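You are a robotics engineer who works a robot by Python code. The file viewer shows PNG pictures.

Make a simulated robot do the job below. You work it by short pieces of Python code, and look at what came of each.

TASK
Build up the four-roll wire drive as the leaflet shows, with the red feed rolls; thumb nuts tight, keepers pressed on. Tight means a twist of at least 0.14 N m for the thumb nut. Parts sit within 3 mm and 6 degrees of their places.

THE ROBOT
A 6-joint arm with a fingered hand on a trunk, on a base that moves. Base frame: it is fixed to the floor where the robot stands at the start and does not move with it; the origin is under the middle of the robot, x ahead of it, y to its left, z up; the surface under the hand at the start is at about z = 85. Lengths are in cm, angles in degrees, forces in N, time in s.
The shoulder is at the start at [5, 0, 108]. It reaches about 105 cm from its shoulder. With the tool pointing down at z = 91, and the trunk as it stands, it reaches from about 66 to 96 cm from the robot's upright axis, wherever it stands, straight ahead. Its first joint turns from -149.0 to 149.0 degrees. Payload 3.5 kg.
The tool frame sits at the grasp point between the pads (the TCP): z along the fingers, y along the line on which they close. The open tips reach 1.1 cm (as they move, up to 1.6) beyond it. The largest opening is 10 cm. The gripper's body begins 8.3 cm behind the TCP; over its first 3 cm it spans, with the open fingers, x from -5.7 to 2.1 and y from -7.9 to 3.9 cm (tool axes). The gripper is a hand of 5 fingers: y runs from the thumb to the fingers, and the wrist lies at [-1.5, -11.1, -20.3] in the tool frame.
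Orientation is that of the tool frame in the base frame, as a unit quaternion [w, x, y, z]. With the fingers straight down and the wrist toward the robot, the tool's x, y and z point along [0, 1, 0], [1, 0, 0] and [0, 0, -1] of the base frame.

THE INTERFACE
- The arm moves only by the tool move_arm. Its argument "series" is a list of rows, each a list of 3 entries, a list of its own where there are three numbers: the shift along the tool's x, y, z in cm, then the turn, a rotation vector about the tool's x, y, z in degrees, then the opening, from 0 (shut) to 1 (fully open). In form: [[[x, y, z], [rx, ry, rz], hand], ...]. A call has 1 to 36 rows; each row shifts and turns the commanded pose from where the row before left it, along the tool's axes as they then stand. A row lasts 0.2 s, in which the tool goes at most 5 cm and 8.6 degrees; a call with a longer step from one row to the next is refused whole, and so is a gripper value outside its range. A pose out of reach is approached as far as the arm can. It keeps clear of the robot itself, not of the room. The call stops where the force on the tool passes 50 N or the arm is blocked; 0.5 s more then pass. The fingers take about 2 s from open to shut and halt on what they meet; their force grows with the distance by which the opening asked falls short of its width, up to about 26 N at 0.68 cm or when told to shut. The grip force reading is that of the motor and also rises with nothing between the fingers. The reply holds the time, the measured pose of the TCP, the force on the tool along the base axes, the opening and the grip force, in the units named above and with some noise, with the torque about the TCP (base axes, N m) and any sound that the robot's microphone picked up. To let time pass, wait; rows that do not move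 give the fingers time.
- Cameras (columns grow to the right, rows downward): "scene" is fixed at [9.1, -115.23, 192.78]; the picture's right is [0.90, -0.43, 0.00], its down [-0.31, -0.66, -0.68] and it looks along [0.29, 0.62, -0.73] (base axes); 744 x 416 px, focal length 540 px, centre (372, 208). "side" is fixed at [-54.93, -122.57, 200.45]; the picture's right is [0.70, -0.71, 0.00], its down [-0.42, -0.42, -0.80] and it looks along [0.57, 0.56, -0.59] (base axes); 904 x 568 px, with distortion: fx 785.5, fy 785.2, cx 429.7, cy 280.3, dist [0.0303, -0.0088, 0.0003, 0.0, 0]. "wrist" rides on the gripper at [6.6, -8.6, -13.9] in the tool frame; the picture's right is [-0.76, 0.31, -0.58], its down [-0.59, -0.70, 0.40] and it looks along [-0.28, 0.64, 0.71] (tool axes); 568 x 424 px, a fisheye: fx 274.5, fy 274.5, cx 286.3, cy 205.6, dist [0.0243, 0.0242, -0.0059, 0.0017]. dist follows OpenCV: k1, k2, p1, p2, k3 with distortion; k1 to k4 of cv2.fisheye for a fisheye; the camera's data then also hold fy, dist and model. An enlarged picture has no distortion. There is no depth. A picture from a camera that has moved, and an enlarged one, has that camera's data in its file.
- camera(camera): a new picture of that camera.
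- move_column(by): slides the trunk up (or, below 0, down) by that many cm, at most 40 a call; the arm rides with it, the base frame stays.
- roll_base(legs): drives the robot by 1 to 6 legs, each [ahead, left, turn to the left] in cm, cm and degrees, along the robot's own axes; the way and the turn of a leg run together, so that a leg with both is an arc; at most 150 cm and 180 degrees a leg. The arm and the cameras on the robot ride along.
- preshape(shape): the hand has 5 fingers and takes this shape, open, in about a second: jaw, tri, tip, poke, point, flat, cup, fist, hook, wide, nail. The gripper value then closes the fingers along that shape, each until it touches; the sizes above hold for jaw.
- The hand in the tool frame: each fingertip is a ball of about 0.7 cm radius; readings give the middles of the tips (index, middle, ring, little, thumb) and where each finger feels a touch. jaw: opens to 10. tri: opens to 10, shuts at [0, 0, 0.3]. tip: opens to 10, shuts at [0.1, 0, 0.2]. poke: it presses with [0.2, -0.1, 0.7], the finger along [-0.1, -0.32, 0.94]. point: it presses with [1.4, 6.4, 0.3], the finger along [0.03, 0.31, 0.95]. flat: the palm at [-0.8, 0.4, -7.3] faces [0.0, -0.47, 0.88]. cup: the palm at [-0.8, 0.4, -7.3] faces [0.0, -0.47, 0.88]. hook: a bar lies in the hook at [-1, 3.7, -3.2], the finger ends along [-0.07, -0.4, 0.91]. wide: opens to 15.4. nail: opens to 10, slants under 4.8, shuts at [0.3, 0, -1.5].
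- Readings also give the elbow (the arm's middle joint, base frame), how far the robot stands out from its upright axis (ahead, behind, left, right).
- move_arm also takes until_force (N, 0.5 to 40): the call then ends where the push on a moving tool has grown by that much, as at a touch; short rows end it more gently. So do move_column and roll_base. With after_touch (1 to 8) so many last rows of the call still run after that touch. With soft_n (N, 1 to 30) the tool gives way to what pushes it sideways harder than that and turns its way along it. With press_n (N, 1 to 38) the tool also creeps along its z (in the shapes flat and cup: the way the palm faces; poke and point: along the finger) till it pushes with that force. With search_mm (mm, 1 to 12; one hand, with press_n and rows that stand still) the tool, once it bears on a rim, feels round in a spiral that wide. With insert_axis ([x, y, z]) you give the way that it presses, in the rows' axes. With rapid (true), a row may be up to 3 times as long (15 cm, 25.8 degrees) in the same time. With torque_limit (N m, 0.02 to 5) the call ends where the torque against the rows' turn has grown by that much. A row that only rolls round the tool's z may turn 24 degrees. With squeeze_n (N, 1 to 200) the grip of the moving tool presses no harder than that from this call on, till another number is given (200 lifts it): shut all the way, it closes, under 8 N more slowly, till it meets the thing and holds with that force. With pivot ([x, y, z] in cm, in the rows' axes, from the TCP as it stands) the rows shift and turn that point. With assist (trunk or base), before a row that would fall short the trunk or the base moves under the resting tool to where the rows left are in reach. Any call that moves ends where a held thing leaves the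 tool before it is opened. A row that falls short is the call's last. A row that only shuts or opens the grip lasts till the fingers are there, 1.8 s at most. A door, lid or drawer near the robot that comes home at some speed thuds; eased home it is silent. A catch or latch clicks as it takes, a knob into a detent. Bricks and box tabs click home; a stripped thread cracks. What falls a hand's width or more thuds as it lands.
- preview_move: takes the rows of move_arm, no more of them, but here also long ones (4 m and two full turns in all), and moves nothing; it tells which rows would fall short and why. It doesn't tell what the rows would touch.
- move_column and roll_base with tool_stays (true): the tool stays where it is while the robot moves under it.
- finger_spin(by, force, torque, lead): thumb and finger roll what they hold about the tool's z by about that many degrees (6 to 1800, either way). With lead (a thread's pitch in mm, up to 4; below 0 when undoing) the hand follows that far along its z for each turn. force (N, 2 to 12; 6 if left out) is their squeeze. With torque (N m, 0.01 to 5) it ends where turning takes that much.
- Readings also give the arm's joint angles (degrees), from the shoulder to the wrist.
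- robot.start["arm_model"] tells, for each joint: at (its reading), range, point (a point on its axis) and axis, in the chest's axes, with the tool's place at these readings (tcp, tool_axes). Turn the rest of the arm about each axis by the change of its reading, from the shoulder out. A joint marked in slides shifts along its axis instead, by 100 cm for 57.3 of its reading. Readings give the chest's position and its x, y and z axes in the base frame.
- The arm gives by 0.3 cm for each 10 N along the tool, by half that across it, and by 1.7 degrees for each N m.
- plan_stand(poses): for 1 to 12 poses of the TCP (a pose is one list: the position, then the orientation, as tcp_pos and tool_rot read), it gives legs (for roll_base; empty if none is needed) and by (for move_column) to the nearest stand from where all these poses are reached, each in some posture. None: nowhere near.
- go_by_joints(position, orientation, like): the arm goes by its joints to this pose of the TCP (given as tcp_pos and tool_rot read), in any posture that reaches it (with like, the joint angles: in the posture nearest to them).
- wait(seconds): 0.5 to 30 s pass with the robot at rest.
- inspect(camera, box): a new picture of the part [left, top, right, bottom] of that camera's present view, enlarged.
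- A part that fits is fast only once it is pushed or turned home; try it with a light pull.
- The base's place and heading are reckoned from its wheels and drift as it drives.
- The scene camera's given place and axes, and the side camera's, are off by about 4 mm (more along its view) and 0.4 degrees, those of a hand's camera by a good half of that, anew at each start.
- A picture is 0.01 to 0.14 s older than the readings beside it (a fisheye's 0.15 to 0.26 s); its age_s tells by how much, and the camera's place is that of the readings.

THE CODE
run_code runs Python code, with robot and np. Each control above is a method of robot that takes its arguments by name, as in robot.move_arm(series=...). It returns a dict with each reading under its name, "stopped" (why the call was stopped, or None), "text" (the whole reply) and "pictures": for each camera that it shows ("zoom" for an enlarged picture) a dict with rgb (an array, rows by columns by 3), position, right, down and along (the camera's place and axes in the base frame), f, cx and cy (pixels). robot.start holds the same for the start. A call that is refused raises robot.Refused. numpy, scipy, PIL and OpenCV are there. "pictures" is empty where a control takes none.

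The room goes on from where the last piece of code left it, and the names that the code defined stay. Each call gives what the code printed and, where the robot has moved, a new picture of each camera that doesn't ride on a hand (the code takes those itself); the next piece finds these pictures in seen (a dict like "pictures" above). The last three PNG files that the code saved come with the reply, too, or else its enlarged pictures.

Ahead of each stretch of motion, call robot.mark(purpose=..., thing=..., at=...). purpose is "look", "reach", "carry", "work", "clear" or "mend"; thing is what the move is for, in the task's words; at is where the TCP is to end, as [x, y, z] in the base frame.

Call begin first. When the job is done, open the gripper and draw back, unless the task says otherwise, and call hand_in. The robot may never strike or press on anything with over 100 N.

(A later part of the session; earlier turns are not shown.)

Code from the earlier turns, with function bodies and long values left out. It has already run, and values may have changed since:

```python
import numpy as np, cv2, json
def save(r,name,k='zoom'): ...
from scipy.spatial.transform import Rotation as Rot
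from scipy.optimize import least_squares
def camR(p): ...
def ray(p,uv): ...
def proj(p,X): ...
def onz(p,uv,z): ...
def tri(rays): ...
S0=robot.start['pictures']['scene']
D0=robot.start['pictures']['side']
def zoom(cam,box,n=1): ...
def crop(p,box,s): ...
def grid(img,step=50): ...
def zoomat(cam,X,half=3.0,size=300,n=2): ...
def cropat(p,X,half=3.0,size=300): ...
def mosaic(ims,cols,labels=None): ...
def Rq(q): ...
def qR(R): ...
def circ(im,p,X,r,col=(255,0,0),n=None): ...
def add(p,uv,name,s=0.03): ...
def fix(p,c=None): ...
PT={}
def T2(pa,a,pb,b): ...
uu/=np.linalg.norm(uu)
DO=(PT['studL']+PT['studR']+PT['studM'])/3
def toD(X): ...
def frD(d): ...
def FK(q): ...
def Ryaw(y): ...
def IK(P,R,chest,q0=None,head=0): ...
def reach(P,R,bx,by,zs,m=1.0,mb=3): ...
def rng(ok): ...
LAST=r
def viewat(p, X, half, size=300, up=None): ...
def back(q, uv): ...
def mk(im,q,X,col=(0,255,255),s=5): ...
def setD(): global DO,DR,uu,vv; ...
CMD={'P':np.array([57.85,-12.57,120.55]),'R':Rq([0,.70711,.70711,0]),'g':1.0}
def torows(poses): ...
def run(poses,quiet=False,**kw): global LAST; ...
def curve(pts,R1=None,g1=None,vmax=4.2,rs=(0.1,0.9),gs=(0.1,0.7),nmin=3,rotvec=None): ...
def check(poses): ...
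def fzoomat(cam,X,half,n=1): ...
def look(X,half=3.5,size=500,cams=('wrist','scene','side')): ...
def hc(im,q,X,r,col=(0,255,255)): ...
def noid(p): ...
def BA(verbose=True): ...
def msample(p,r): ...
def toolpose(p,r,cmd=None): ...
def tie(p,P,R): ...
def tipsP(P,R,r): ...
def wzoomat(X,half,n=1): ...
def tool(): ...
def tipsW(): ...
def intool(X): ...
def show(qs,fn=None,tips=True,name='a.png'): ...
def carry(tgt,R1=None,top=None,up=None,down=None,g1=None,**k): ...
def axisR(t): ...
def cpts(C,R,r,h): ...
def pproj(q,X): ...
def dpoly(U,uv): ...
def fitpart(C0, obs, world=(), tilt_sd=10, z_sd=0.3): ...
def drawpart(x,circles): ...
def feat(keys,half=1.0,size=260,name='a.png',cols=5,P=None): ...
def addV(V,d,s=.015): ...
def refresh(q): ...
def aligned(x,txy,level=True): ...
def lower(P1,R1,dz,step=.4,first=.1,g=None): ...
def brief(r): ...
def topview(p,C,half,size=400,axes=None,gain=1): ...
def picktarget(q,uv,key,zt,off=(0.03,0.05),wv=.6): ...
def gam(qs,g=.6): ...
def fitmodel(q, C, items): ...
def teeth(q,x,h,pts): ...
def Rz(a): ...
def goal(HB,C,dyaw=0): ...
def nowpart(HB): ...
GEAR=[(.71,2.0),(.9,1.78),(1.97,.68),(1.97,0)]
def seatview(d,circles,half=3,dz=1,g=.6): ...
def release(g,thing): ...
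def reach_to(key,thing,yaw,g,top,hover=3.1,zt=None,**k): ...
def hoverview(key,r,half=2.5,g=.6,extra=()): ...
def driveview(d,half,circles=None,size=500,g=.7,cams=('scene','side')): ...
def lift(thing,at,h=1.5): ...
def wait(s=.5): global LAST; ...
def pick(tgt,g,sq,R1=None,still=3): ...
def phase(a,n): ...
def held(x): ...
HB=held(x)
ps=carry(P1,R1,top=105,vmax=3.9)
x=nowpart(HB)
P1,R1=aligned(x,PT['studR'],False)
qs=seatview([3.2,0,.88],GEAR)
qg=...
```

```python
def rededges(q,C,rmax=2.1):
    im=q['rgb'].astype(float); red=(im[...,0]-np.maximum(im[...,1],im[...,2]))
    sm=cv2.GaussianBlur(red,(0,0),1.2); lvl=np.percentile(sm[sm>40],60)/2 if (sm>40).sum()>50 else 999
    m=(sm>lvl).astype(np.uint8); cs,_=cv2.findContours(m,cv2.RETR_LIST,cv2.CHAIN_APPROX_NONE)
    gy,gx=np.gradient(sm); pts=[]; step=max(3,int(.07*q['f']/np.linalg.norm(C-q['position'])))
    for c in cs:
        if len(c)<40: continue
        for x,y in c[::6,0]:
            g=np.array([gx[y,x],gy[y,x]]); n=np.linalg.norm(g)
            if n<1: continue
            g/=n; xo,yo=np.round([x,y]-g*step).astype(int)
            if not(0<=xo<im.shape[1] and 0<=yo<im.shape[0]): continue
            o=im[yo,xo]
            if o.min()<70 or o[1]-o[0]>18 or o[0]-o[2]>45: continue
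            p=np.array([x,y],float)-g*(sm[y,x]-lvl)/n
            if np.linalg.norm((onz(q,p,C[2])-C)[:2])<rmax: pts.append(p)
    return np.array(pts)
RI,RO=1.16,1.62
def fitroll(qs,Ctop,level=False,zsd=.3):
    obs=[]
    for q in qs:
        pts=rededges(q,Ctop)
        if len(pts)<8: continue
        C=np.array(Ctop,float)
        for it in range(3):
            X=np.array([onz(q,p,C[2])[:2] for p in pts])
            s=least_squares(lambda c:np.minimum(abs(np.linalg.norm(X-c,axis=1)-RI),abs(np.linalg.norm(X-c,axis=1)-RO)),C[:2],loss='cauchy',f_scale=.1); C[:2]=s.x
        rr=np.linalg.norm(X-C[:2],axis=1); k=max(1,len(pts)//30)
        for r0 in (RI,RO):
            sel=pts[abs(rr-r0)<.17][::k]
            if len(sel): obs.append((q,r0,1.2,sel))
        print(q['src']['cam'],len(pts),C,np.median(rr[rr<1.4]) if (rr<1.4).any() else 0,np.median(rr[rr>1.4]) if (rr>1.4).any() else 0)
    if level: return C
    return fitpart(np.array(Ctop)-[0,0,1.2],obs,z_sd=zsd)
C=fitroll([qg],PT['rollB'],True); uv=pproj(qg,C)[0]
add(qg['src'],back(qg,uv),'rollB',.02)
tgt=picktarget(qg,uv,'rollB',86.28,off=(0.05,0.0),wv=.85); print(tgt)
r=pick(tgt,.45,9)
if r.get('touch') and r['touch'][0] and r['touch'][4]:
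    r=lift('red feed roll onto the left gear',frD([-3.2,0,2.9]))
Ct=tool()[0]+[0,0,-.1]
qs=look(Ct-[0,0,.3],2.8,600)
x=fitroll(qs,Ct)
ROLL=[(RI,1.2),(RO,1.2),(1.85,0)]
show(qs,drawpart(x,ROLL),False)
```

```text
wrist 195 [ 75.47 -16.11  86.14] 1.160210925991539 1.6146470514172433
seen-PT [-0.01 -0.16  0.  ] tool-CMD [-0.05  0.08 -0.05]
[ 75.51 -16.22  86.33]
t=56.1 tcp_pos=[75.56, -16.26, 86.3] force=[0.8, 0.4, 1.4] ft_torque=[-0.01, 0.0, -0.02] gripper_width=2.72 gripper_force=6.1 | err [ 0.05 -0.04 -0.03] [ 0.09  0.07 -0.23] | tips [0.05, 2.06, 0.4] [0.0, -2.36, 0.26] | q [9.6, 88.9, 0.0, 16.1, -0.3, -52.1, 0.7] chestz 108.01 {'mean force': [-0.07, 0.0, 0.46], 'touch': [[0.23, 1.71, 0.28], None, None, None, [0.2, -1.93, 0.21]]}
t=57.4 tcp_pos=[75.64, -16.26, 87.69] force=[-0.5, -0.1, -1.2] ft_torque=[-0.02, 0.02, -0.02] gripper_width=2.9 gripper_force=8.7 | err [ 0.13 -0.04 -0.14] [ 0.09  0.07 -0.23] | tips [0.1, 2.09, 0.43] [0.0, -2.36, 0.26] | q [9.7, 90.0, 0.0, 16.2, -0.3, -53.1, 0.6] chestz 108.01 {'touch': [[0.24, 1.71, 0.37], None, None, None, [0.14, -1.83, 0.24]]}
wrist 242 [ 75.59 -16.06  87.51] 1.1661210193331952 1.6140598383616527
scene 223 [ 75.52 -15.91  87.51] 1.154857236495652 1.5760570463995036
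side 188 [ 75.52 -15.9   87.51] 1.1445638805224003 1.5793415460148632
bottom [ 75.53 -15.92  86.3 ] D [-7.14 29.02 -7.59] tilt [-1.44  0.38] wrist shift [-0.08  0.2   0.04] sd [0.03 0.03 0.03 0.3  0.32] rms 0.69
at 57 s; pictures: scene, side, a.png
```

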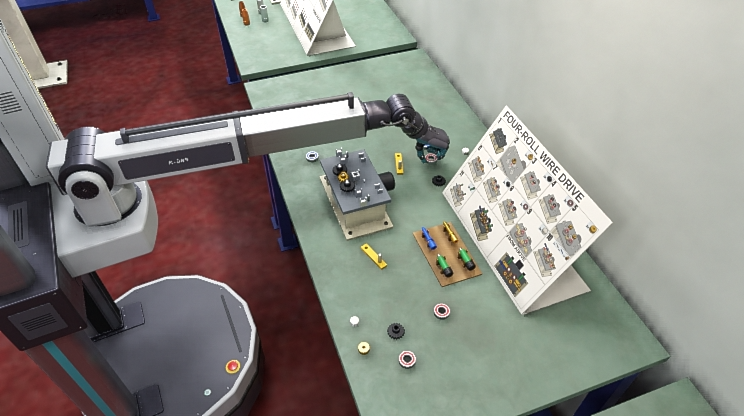

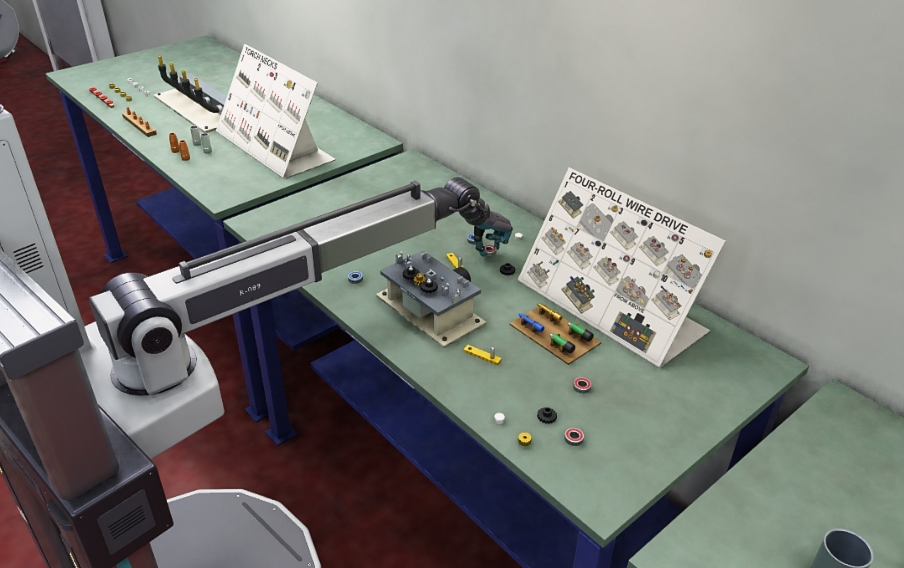

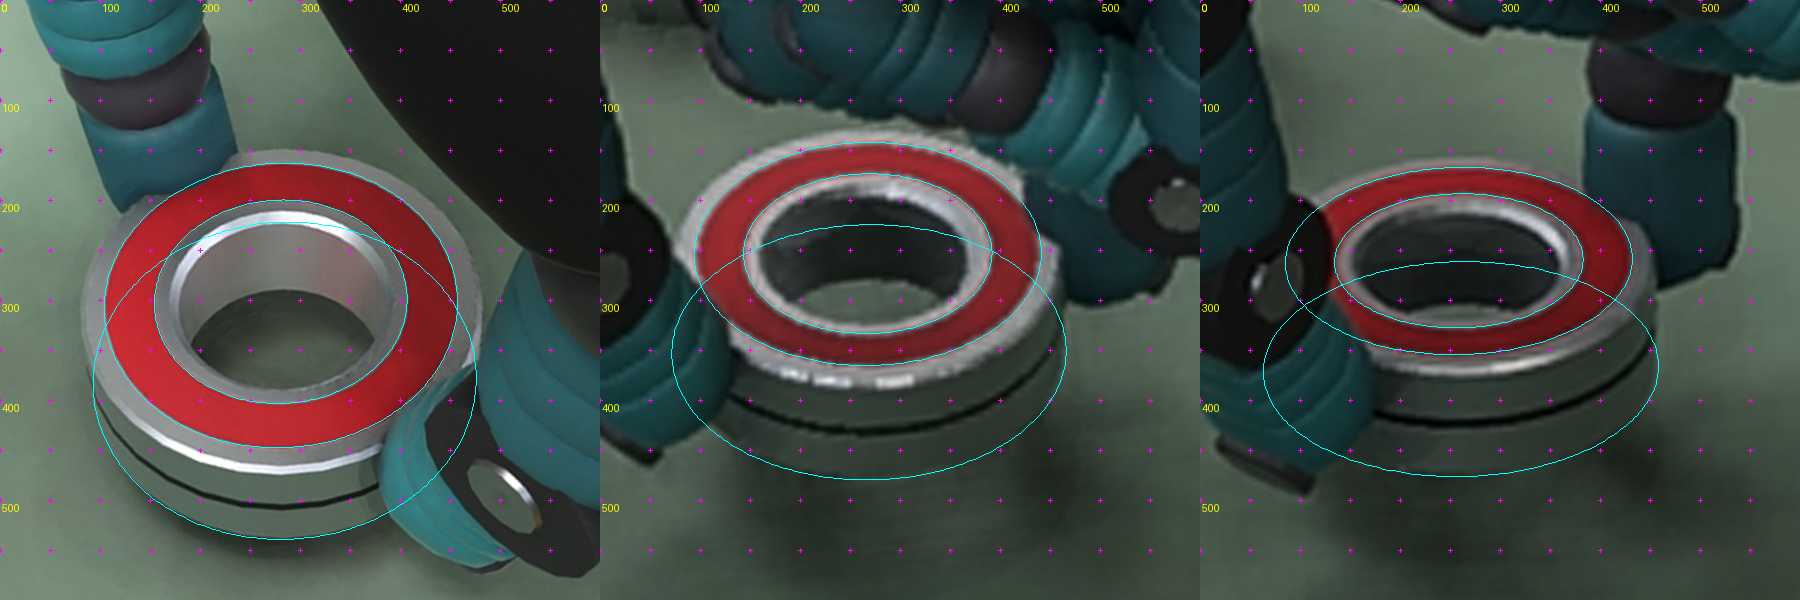

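```python
# the held roll's top centre, seen by all three cameras
for q in qs: add(q['src'],back(q,pproj(q,x[:3]+axisR(x[3:5])[:,2]*1.2-(x[5:8] if q['src']['cam']=='wrist' else 0))[0]),'heldroll1',.02)
sd=BA(); setD()
qs=[viewat(q['src'],Ct-[0,0,.3],2.8,600) for q in qs]
x=fitroll(qs,Ct)
def held(x):
    P,R=tool(); return R.T@(x[:3]-x[5:8]-P),R.T@axisR(x[3:5])
HB=held(x); print(HB[0],HB[1][:,2])
P1,R1=goal(HB,PT['studL']+[0,0,.35],-3)
ps=carry(P1,R1,top=104.5,vmax=3.9); assert check(ps); print(np.array([toD(p[0]) for p in ps]))
r=run(ps)
def hoverfit(d,zsd=.3):
    x0=nowpart(HB); qs=look(x0[:3]-[0,0,.2],3.2,600); x=fitroll(qs,x0[:3]+[0,0,1.2]); print('predicted',toD(x0[:3]))
    show(gam(qs,.8),drawpart(x,ROLL),False); return x,qs
DCIRC=[((-3.2,0,2.9),.71),((3.2,0,2.9),.71),((-3.2,0,1.58),1.97),((3.2,0,1.58),1.97),((0,0,2.62),.25)]
x,qs=hoverfit([-3.2,0,3])
```

```text
cost 39.18410612817041 {'scene': array([-0.12,  0.07, -0.75,  0.15, -0.05,  0.21]), 'side': array([-0.03, -0.03, -0.14, -0.15,  0.  , -0.05]), 'wrist': array([-0.01,  0.  , -0.53,  0.12, -0.12, -0.09])} sd wrist [0.05 0.04 0.08 0.09 0.08 0.07]
   w0 [ 0.05  0.09 -0.05 -0.01 -0.04 -0.03]
   w1 [ 0.02  0.05  0.03  0.04  0.02 -0.02]
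   w12.8 [ 0.01 -0.1   0.05 -0.04 -0.11  0.05]
   w36.5 [-0.05  0.   -0.01  0.    0.04 -0.01]
   w53.0 [-0.03 -0.02  0.   -0.02  0.02 -0.01]
   w57.4 [-0.04  0.02 -0.    0.02  0.03 -0.01]
   w6.2 [ 0.08 -0.03 -0.09 -0.01 -0.05 -0.03]
   w8.3 [-0.03  0.01 -0.    0.01  0.02 -0.  ]
DO [ 45.99 -20.39  93.92] -5.356241278106328
wrist 244 [ 75.59 -16.06  87.51] 1.1646051855924586 1.6119128000515122
scene 223 [ 75.53 -15.95  87.51] 1.154357774345058 1.5758333784570047
side 188 [ 75.56 -15.94  87.51] 1.1436734982253098 1.5787163871402683
bottom [ 75.52 -16.    86.34] D [-7.12 28.99 -7.58] tilt [-1.45  0.39] wrist shift [-0.1   0.12  0.09] sd [0.03 0.03 0.03 0.31 0.34] rms 0.68
[ 0.21 -0.02  1.36] [ 0.03 -0.   -1.  ]
[[-6.91 29.01 -5.63]
 [-6.91 29.   -4.25]
 [-6.91 28.98 -1.96]
 [-6.88 28.8   1.25]
 [-6.77 27.98  4.81]
 [-6.46 25.74  7.63]
 [-6.01 22.42  9.11]
 [-5.52 18.86  9.84]
 [-5.03 15.24 10.2 ]
 [-4.53 11.61 10.31]
 [-4.04  7.98 10.21]
 [-3.54  4.36  9.85]
 [-3.13  1.32  8.96]
 [-2.96  0.08  7.14]
 [-2.95 -0.01  5.77]
 [-2.95 -0.01  5.31]]
t=58.9 tcp_pos=[75.13, -16.09, 95.91] force=[0.0, -0.5, 0.7] ft_torque=[0.0, 0.0, 0.0] gripper_width=1.34 gripper_force=0.0 | err [28.88  1.36 -3.32] [-1.44  0.43  2.45] | tips [0.03, 1.74, 0.28] [0.0, -1.36, 0.25] | q [9.6, 96.2, 0.0, 16.1, -0.6, -59.3, 1.1] chestz 108.01 {'stopped': 'stopped in row 6: the held thing left the tool; the commanded pose is now the measured one'}
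Traceback (most recent call last):
  File "code50", line 17, in <module>
    x,qs=hoverfit([-3.2,0,3])
         ~~~~~~~~^^^^^^^^^^^^
  File "code50", line 14, in hoverfit
    x0=nowpart(HB); qs=look(x0[:3]-[0,0,.2],3.2,600); x=fitroll(qs,x0[:3]+[0,0,1.2]); print('predicted',toD(x0[:3]))
                                                        ~~~~~~~^^^^^^^^^^^^^^^^^^^^^
  File "code49", line 35, in fitroll
    return fitpart(np.array(Ctop)-[0,0,1.2],obs,z_sd=zsd)
  File "code28", line 26, in fitpart
    sd=np.sqrt(np.diag(np.linalg.inv(s.jac.T@s.jac)))
                       ~~~~~~~~~~~~~^^^^^^^^^^^^^^^
numpy.linalg.LinAlgError: Singular matrix
at 60 s; pictures: scene, side, 339_zoom.png, 340_zoom.png, 341_zoom.png
```

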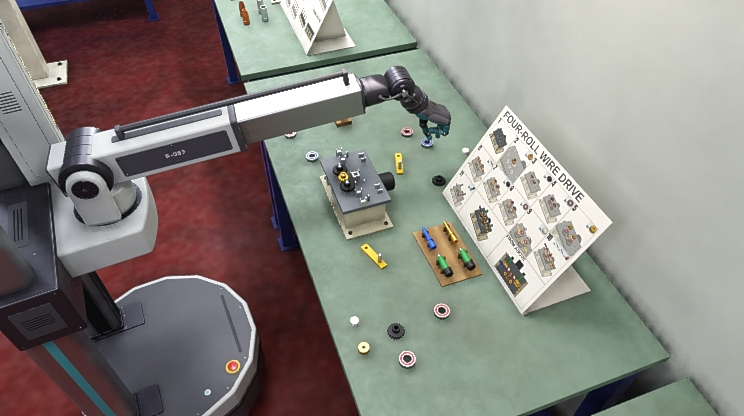

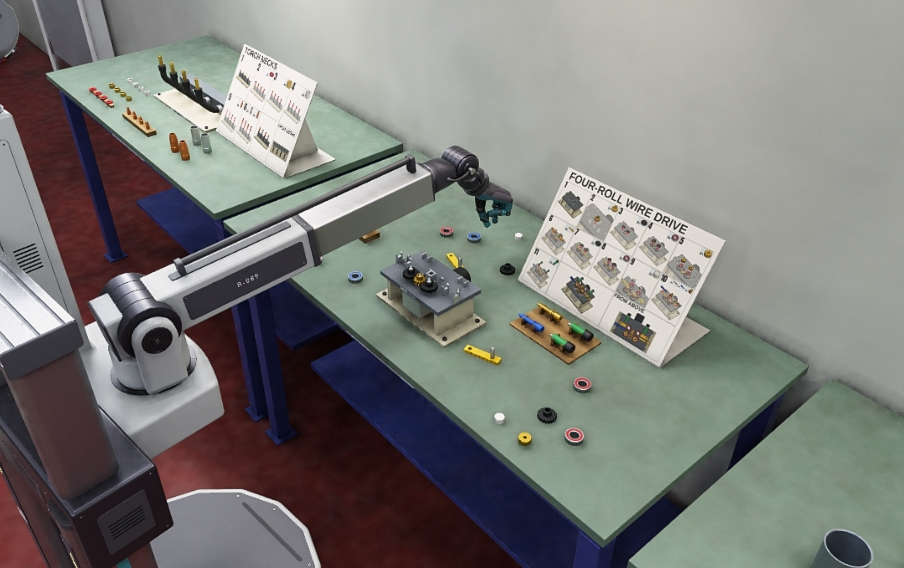

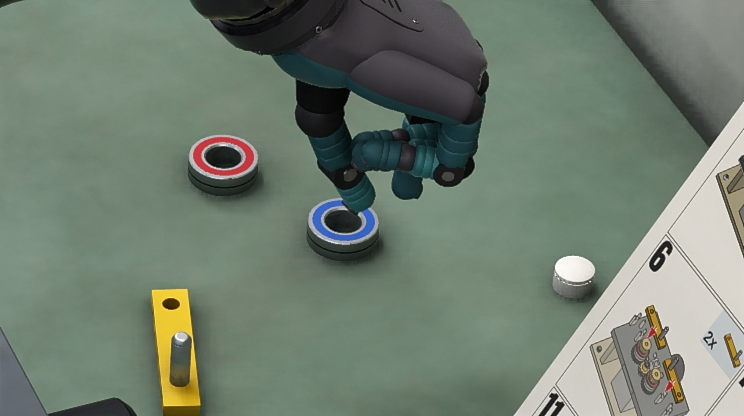

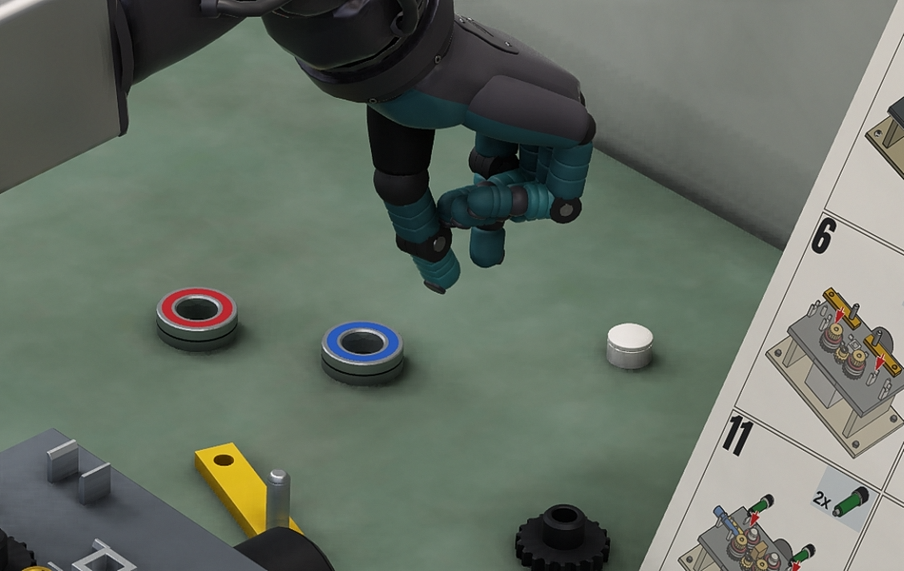

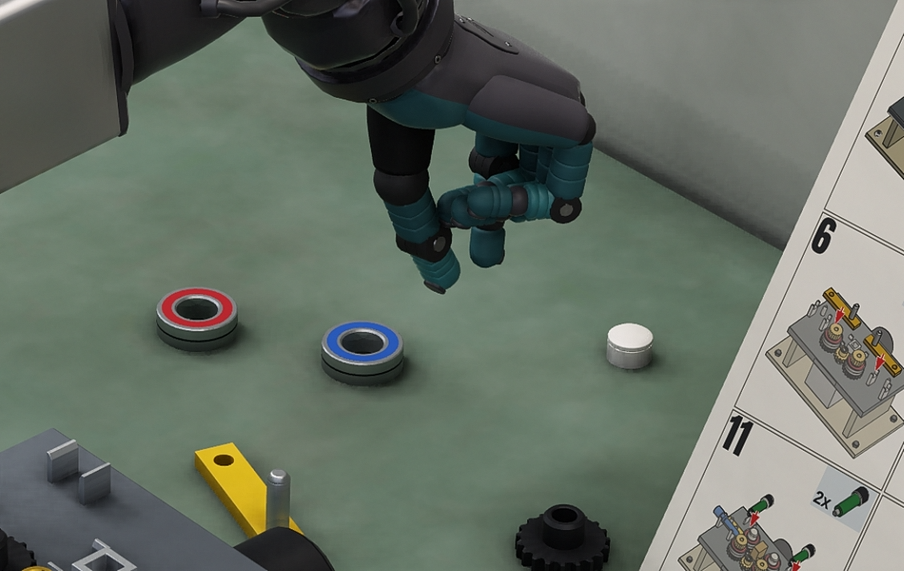

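```python
print(LAST['text'])
CMD['R']=Rq(LAST['tool_rot']); CMD['P']=tool()[0].copy()
X,e=tri([ray(fix(S0),(407,131)),ray(fix(D0),(446.5,230.5))]); print(X,e); X[2]=PT['rollB'][2]
qs=look(X,3,400); x=fitroll(qs,X); PT['rollB2']=x[:3]+[0,0,1.2]
ims=[]
for q in qs:
    im=grid(q['rgb']); drawpart(x,ROLL)(im,q); ims.append(im)
for k,c in (('blue2','wrist'),('blue2','scene'),('levAhole','scene')):
    q=look(PT[k],3,400,(c,))[0]; im=grid(q['rgb']); hc(im,q,PT[k],1.62 if k=='blue2' else .43); ims.append(im)
mosaic(ims,3).save('a.png')
robot.mark(purpose='mend',thing='red feed roll that slipped',at=[float(v) for v in PT['rollB2'].round(1)])
r=robot.preshape(shape='tri'); LAST=r; CMD['g']=1.0; print(r['fingertips'],r['gripper_width'])
```

```text
t: 58.9
tcp_pos: [75.13, -16.09, 95.91]
tool_rot: [0.0, 0.769, 0.639, 0.0]
force: [0.0, -0.5, 0.7]
ft_torque: [0.0, 0.0, 0.0]
gripper_width: 1.34
gripper_force: 0.0
shape: tip
fingertips: [[0.03, 1.74, 0.28], [-0.84, -1.24, -3.33], [-2.39, -1.58, -4.03], [-3.38, -1.57, -4.92], [0.0, -1.36, 0.25]]
joint angles: [9.6, 96.2, 0.0, 16.1, -0.6, -59.3, 1.1]
elbow: [54.16, -13.91, 115.24]
joints allow a turn about the tool's z of: [60.0, -50.0]
trunk travel left (down, up): [-57.5, 13.5]
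robot x, y, heading: [-15.71, -2.78, -0.1]
stands out: [95.0, 34.7, 31.0, 31.0]
chest position: [-15.87, -2.87, 108.01]
chest axes: [[1.0, -0.0009, 0.0001], [0.0009, 1.0, -0.0004], [-0.0001, 0.0004, 1.0]]
stopped in row 6: the held thing left the tool; the commanded pose is now the measured one
[75.69 -0.69 86.15] [np.float64(0.058745650776318145), np.float64(0.058745650776334445)]
wrist 166 [75.75 -0.63 86.18] 1.153779963955798 1.5943646978771429
scene 144 [75.68 -0.71 86.18] 1.1511933050120426 1.584874441031937
side 139 [75.7  -0.73 86.18] 1.1430282086384607 1.5979695525396285
bottom [75.68 -0.73 84.98] D [-22.34  27.72  -8.94] tilt [-0.72  0.46] wrist shift [-0.11 -0.13  0.13] sd [0.02 0.03 0.03 0.28 0.3 ] rms 0.58
[[0.7, 5.2, 0.1], [-0.9, 4.88, 0.53], [-2.36, -1.62, -4.03], [-3.38, -1.57, -4.92], [0.02, -5.52, 0.51]] 9.53
at 61 s; pictures: scene, side, a.png
```

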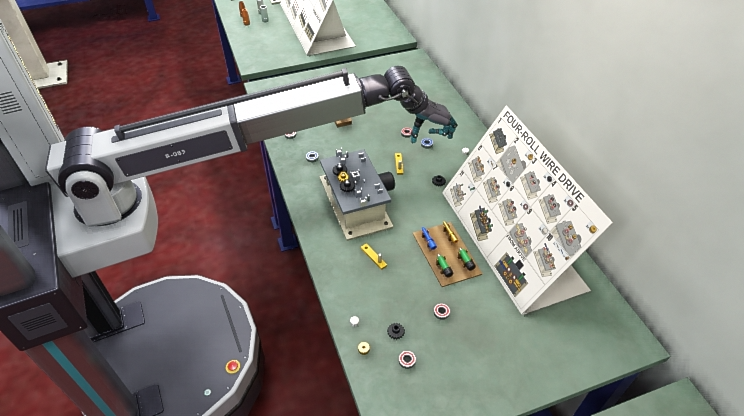

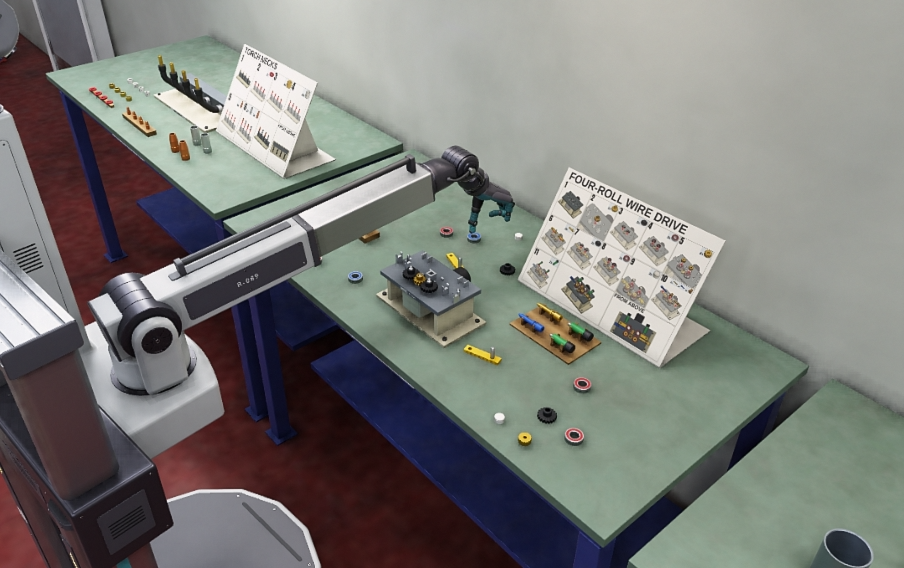

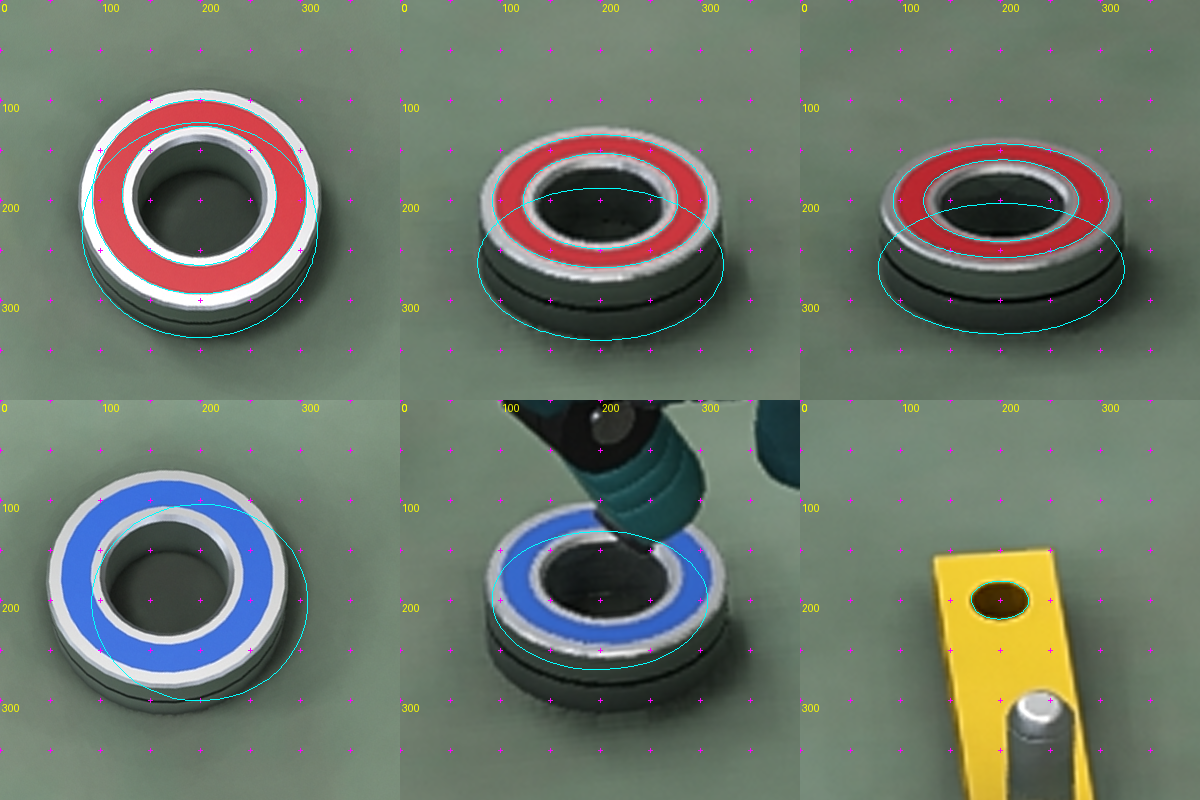

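```python
def Rtilt(yaw,n):
    n=np.array(n,float); n/=np.linalg.norm(n); rv=np.cross(n,[0,0,1]); s=np.linalg.norm(rv)
    return Ryaw(yaw)@Rot.from_rotvec(rv/max(s,1e-9)*np.arcsin(s)).as_matrix()
R1=Rtilt(-3,[.2,0,1]); tgt=PT['rollB2']+[0,0,3.2]
ps=curve([(CMD['P']+tgt)/2+[0,1,3],tgt+[0,0,5],tgt],R1,.48,vmax=3.2,gs=(0,.8)); assert check(ps)
r=run(ps+[ps[-1]]); print(r['fingertips'])
def show(qs,fn=None,tips=True,name='a.png'):
    ims=[]
    for q in qs:
        im=grid(q['rgb'])
        if fn: fn(im,q)
        if tips:
            for t in tipsW()[[0,4] if LAST['shape']!='tri' else [0,1,4]]: circ(im,q,t,.7)
        ims.append(im)
    mosaic(ims,min(3,len(ims))).save(name)
print(tipsW()[[0,1,4]]-PT['rollB2'])
qs=look(PT['rollB2']+[0,0,1.5],4.5,600); show(qs)
```

```text
t=63.6 tcp_pos=[75.5, -0.76, 89.58] force=[-0.1, -1.0, -0.3] ft_torque=[-0.04, -0.02, 0.0] gripper_width=4.87 gripper_force=0.0 | err [-0.18 -0.03  0.2 ] [ 0.11  0.19 -0.03] | tips [0.94, 3.04, 0.41] [0.0, -3.22, 0.29] | q [-4.0, 91.4, 0.0, 15.8, -15.8, -56.1, 7.8] chestz 108.01 {}
[[0.94, 3.04, 0.41], [-0.94, 3.14, 0.41], [-2.43, -1.76, -4.13], [-3.38, -1.57, -4.92], [0.0, -3.22, 0.29]]
[[ 2.87  0.59  2.78]
 [ 2.87 -1.25  3.15]
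 [-3.43  0.02  3.1 ]]
at 64 s; pictures: scene, side, a.png
```

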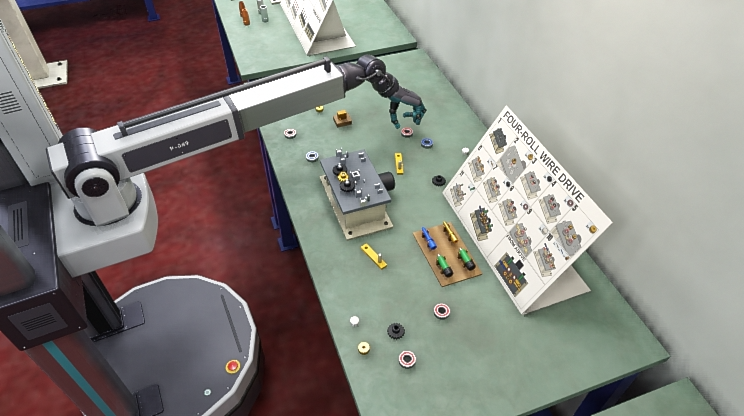

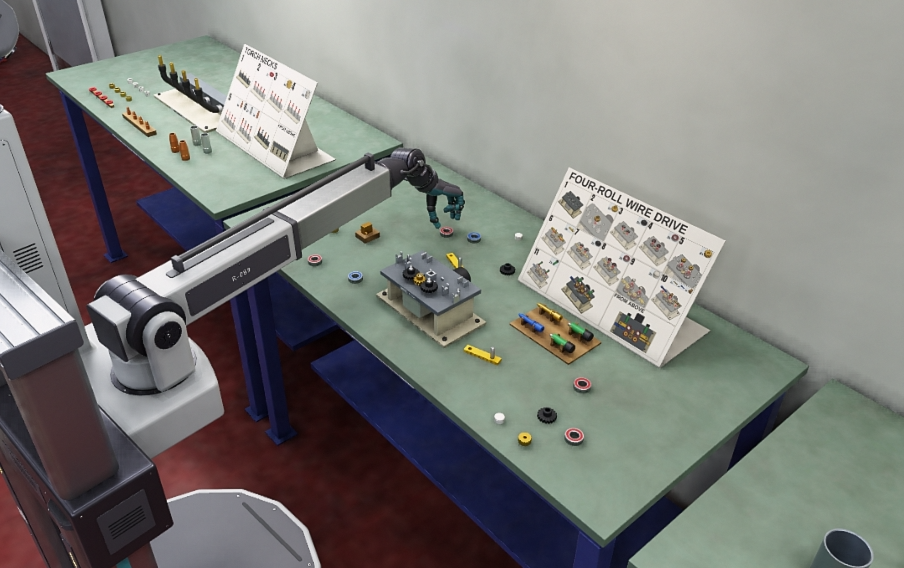

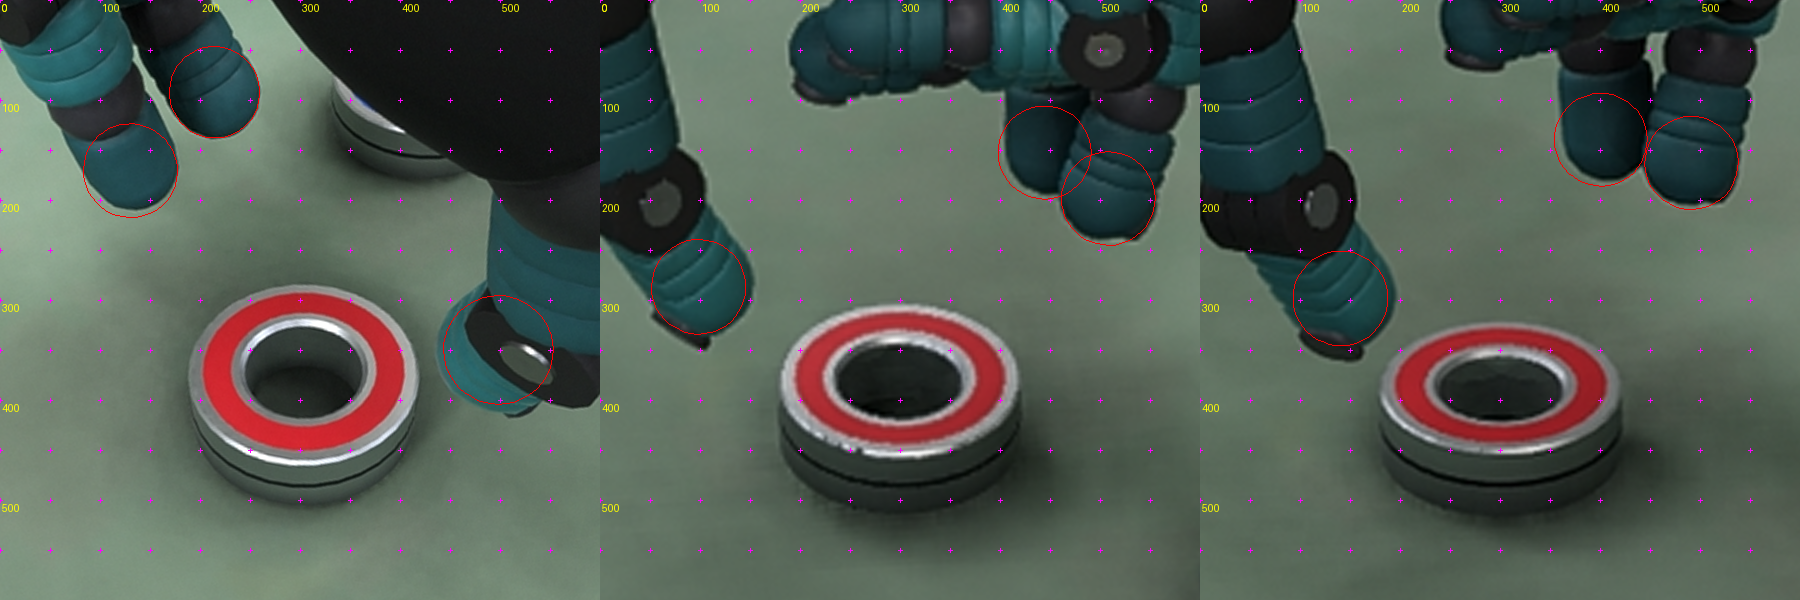

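```python
C=fitroll(qs[:1],PT['rollB2'],True); uv=pproj(qs[0],C)[0]
R1=Ryaw(-3); P,R=tool(); X=.85*C+.15*PT['rollB2']
tgt=np.r_[X[:2],86.1]-R1@[0,.05,0]+(CMD['P']-P); print(tgt,CMD['P']-P)
ps=curve([np.r_[tgt[:2],88.5],np.r_[tgt[:2],87.3],tgt],R1,g1=.48,vmax=.8,rs=(0,.6))
r=run(ps,until_force=3)
qs=look(PT['rollB2'],3.5,600); x=fitroll(qs,PT['rollB2']); print('roll top in tool',intool(x[:3]-x[5:8]+[0,0,1.2])); show(qs)
```

```text
wrist 147 [75.58 -0.7  86.18] 1.1448114840317423 1.5936246827077307
[75.76 -0.62 85.92] [ 0.21  0.09 -0.18]
t=66.0 tcp_pos=[75.57, -0.7, 86.39] force=[0.0, -0.4, 0.7] ft_torque=[-0.01, 0.02, 0.02] gripper_width=4.89 gripper_force=0.1 | err [-0.19 -0.08  0.47] [0.   0.16 0.  ] | tips [0.94, 3.04, 0.41] [0.0, -3.22, 0.29] | q [-1.0, 88.9, 0.0, 15.6, -3.0, -52.2, 5.0] chestz 108.01 {'stopped': "stopped in row 6: the force on the tool changed by as much as was asked; the commanded pose now lies on the row's line, as far along as the tool got", 'touch': [None, None, None, None, [0.43, -3.51, 1.17]]}
wrist 204 [75.63 -0.79 86.18] 1.1615778090918445 1.6112068645126811
scene 142 [75.68 -0.7  86.18] 1.1645780031509274 1.5830792737779067
side 177 [75.69 -0.74 86.18] 1.1487804662143388 1.5959074866052358
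bottom [75.66 -0.76 85.  ] D [-22.31  27.7   -8.92] tilt [-0.7   0.48] wrist shift [0.01 0.06 0.05] sd [0.02 0.03 0.02 0.28 0.28] rms 0.64
roll top in tool [-0.11  0.06  0.1 ]
at 66 s; pictures: scene, side, a.png
```

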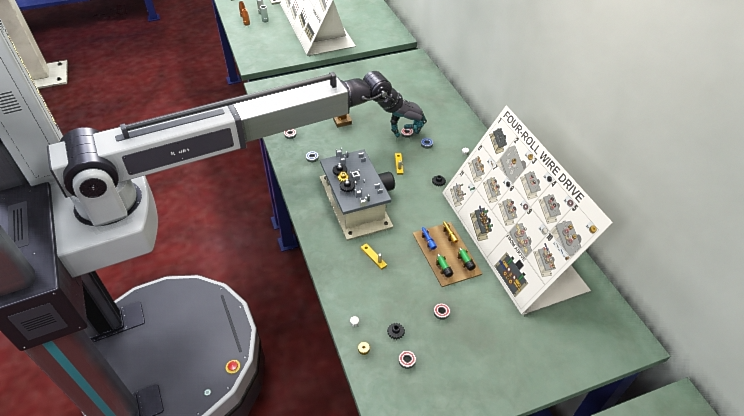

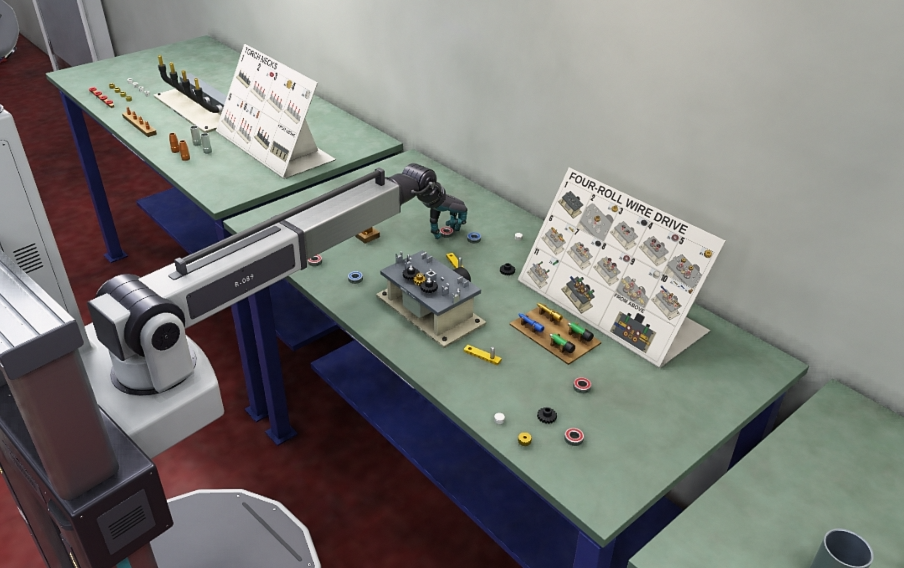

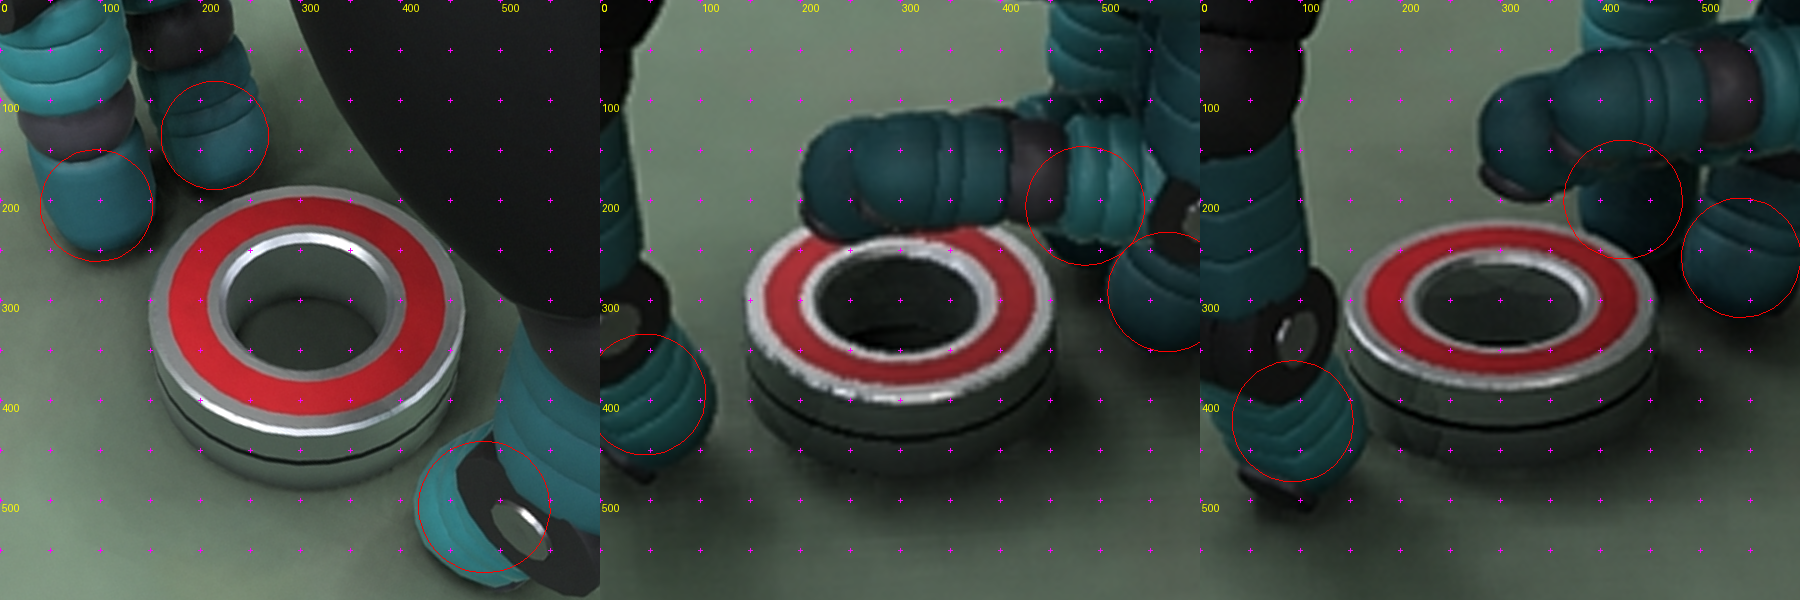

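```python
CMD['P']=tool()[0].copy()
P=CMD['P']+CMD['R']@[-.07,0,0]; R=CMD['R']
r=run([(P,R,.48),(P,R,.48),(P,R,0),(P,R,0),(P,R,0),(P,R,0)],press_n=2.5,squeeze_n=6); print(r['fingertips'])
qs=look(PT['rollB2'],3.2,600); x=fitroll(qs,PT['rollB2']); print('roll top in tool',intool(x[:3]-x[5:8]+[0,0,1.2])); show(qs)
```

```text
t=67.7 tcp_pos=[75.7, -0.75, 86.22] force=[-1.6, 0.8, 2.4] ft_torque=[0.02, 0.09, 0.01] gripper_width=2.72 gripper_force=6.1 | err [ 0.11  0.02 -0.03] [0.   0.16 0.  ] | tips [0.92, 1.78, 0.37] [0.03, -2.8, 0.23] | q [-1.0, 88.9, 0.0, 15.7, -2.9, -52.3, 4.9] chestz 108.01 {'mean force': [-0.46, 0.25, 3.05], 'touch': [[0.7, 1.25, 0.43], [-0.88, 1.52, 0.58], None, None, [0.22, -2.65, 0.78]]}
[[0.92, 1.78, 0.37], [-0.91, 1.87, 0.41], [-2.43, -1.76, -4.13], [-3.38, -1.57, -4.92], [0.03, -2.8, 0.23]]
wrist 224 [75.71 -0.73 86.18] 1.1880095689701249 1.7031275964656505
scene 175 [75.26 -0.71 86.18] 1.1621061576790235 1.5787374137535042
side 170 [75.6  -0.98 86.18] 1.188035220398372 1.6000114216439574
bottom [75.07 -1.03 85.23] D [-21.99  27.15  -8.69] tilt [-0.6   1.72] wrist shift [-0.55 -0.36  0.07] sd [0.06 0.1  0.08 0.44 0.52] rms 4.31
roll top in tool [ 0.09 -0.04 -0.15]
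at 68 s; pictures: scene, side, a.png
```

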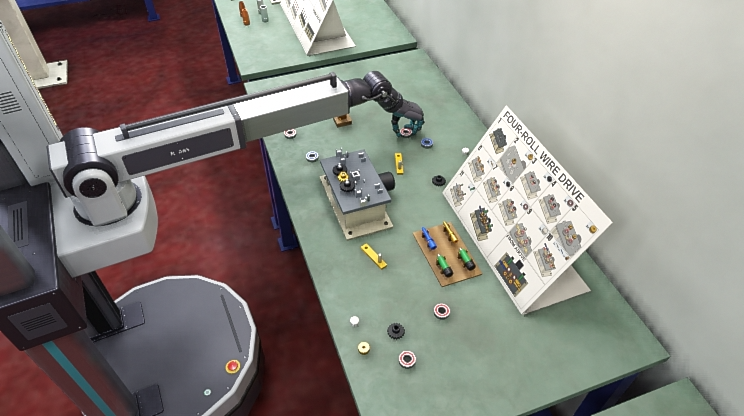

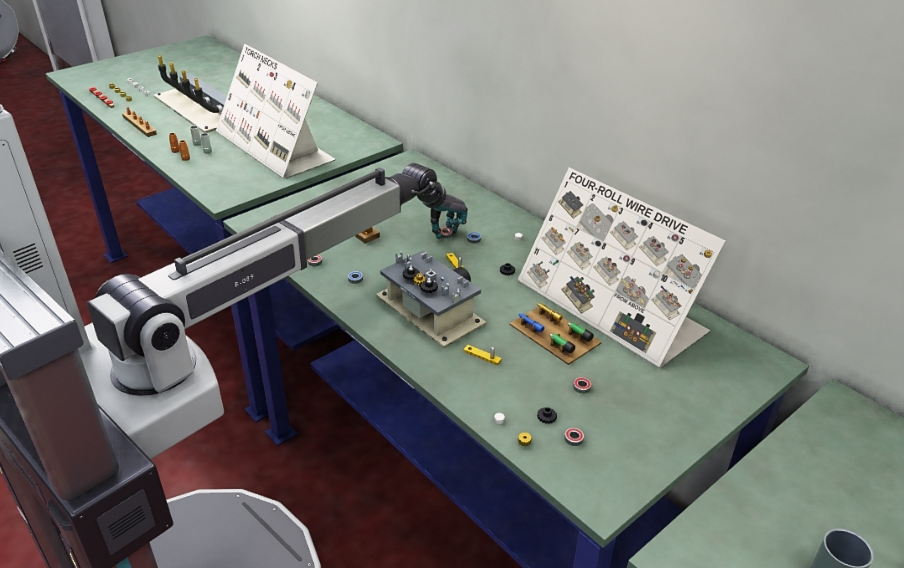

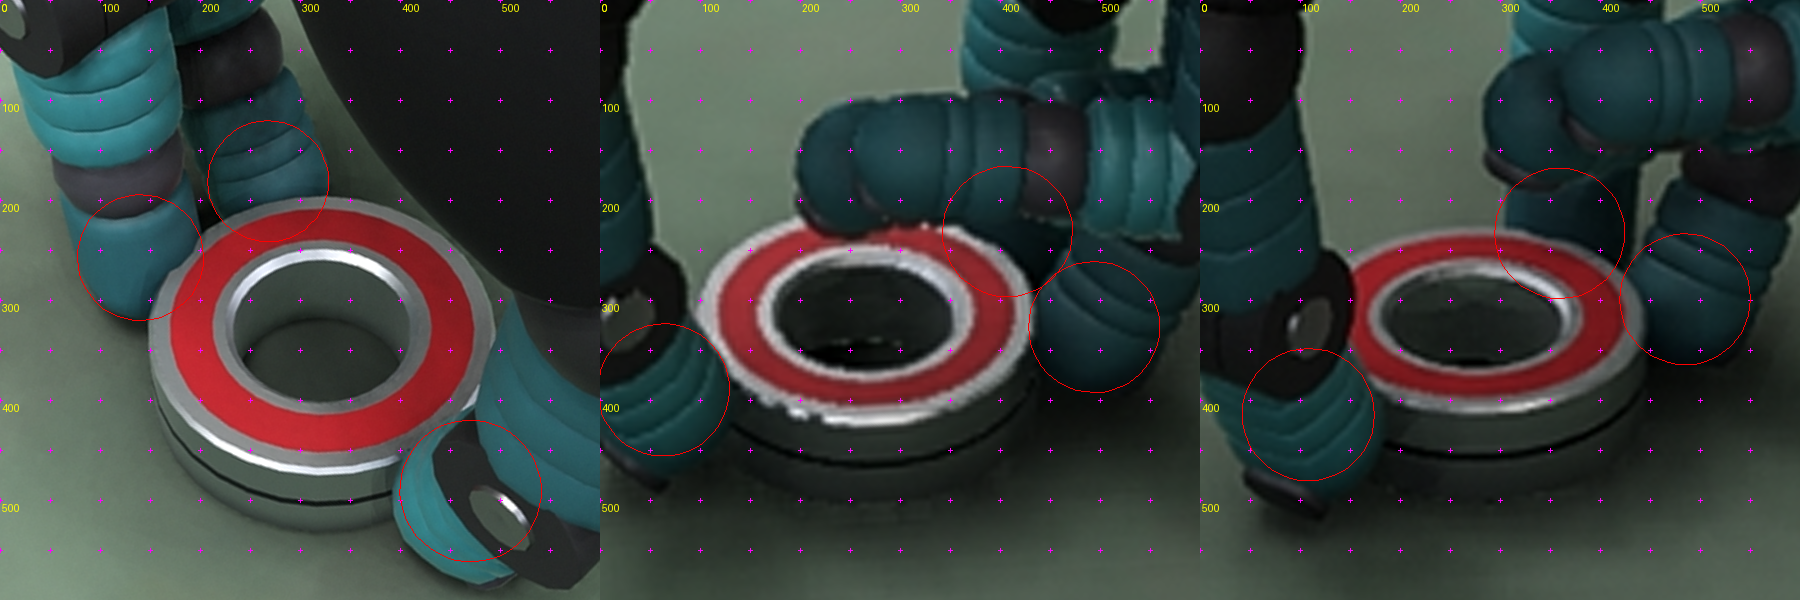

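```python
def fitroll(qs,Ctop,level=False,zsd=.3,quiet=False):
    obs=[]; Cs=[]
    for q in qs:
        pts=rededges(q,Ctop,2.3)
        if len(pts)<8: continue
        C=np.array(Ctop,float); X=np.array([onz(q,p,C[2])[:2] for p in pts])
        f=lambda c:np.minimum(abs(np.linalg.norm(X-c,axis=1)-RI),abs(np.linalg.norm(X-c,axis=1)-RO))
        g=np.arange(-.7,.71,.07); cand=[C[:2]+[a,b] for a in g for b in g]
        c0=min(cand,key=lambda c:np.minimum(f(c),.1).sum())
        C[:2]=least_squares(f,c0,loss='cauchy',f_scale=.05).x; Cs.append(C)
        rr=np.linalg.norm(X-C[:2],axis=1); k=max(1,len(pts)//30)
        for r0 in (RI,RO):
            sel=pts[abs(rr-r0)<.17][::k]
            if len(sel): obs.append((q,r0,1.2,sel))
        if not quiet: print(q['src']['cam'],len(pts),C)
    if level: return C
    return fitpart(np.mean(Cs,0)-[0,0,1.2],obs,z_sd=zsd)
RO=1.61
r=lift('red feed roll onto the left gear',frD([-3.2,0,2.9])); print(r['fingertips'])
P,R=tool(); Ct=P+R@[0,-.35,.05]
qs=look(Ct-[0,0,.3],3,600); x=fitroll(qs,Ct); HB=held(x); print(HB[0],HB[1][:,2])
show(qs,drawpart(x,ROLL),False)
```

```text
t=69.0 tcp_pos=[75.67, -0.86, 87.55] force=[0.6, -1.0, -1.6] ft_torque=[0.01, 0.02, 0.0] gripper_width=2.73 gripper_force=6.4 | err [-0.03 -0.11 -0.17] [-0.08  0.08  0.  ] | tips [0.92, 1.78, 0.37] [0.09, -2.72, 0.29] | q [-1.0, 90.0, 0.0, 15.6, -2.9, -53.2, 4.9] chestz 108.01 {'touch': [[0.68, 1.31, 0.35], [-0.66, 1.41, 0.4], None, None, [0.0, -2.12, 0.28]]}
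[[0.92, 1.78, 0.37], [-0.91, 1.87, 0.41], [-2.28, -1.92, -5.23], [-3.19, -1.68, -6.01], [0.09, -2.72, 0.29]]
wrist 236 [75.35 -0.77 87.56]
scene 212 [75.32 -0.7  87.56]
side 167 [75.34 -0.7  87.56]
bottom [75.3  -0.74 86.37] D [-22.3   27.35  -7.55] tilt [-1.27  0.44] wrist shift [-0.04  0.05  0.01] sd [0.02 0.03 0.02 0.25 0.29] rms 0.44
[-0.02 -0.35  1.25] [ 0.02  0.   -1.  ]
at 69 s; pictures: scene, side, a.png
```

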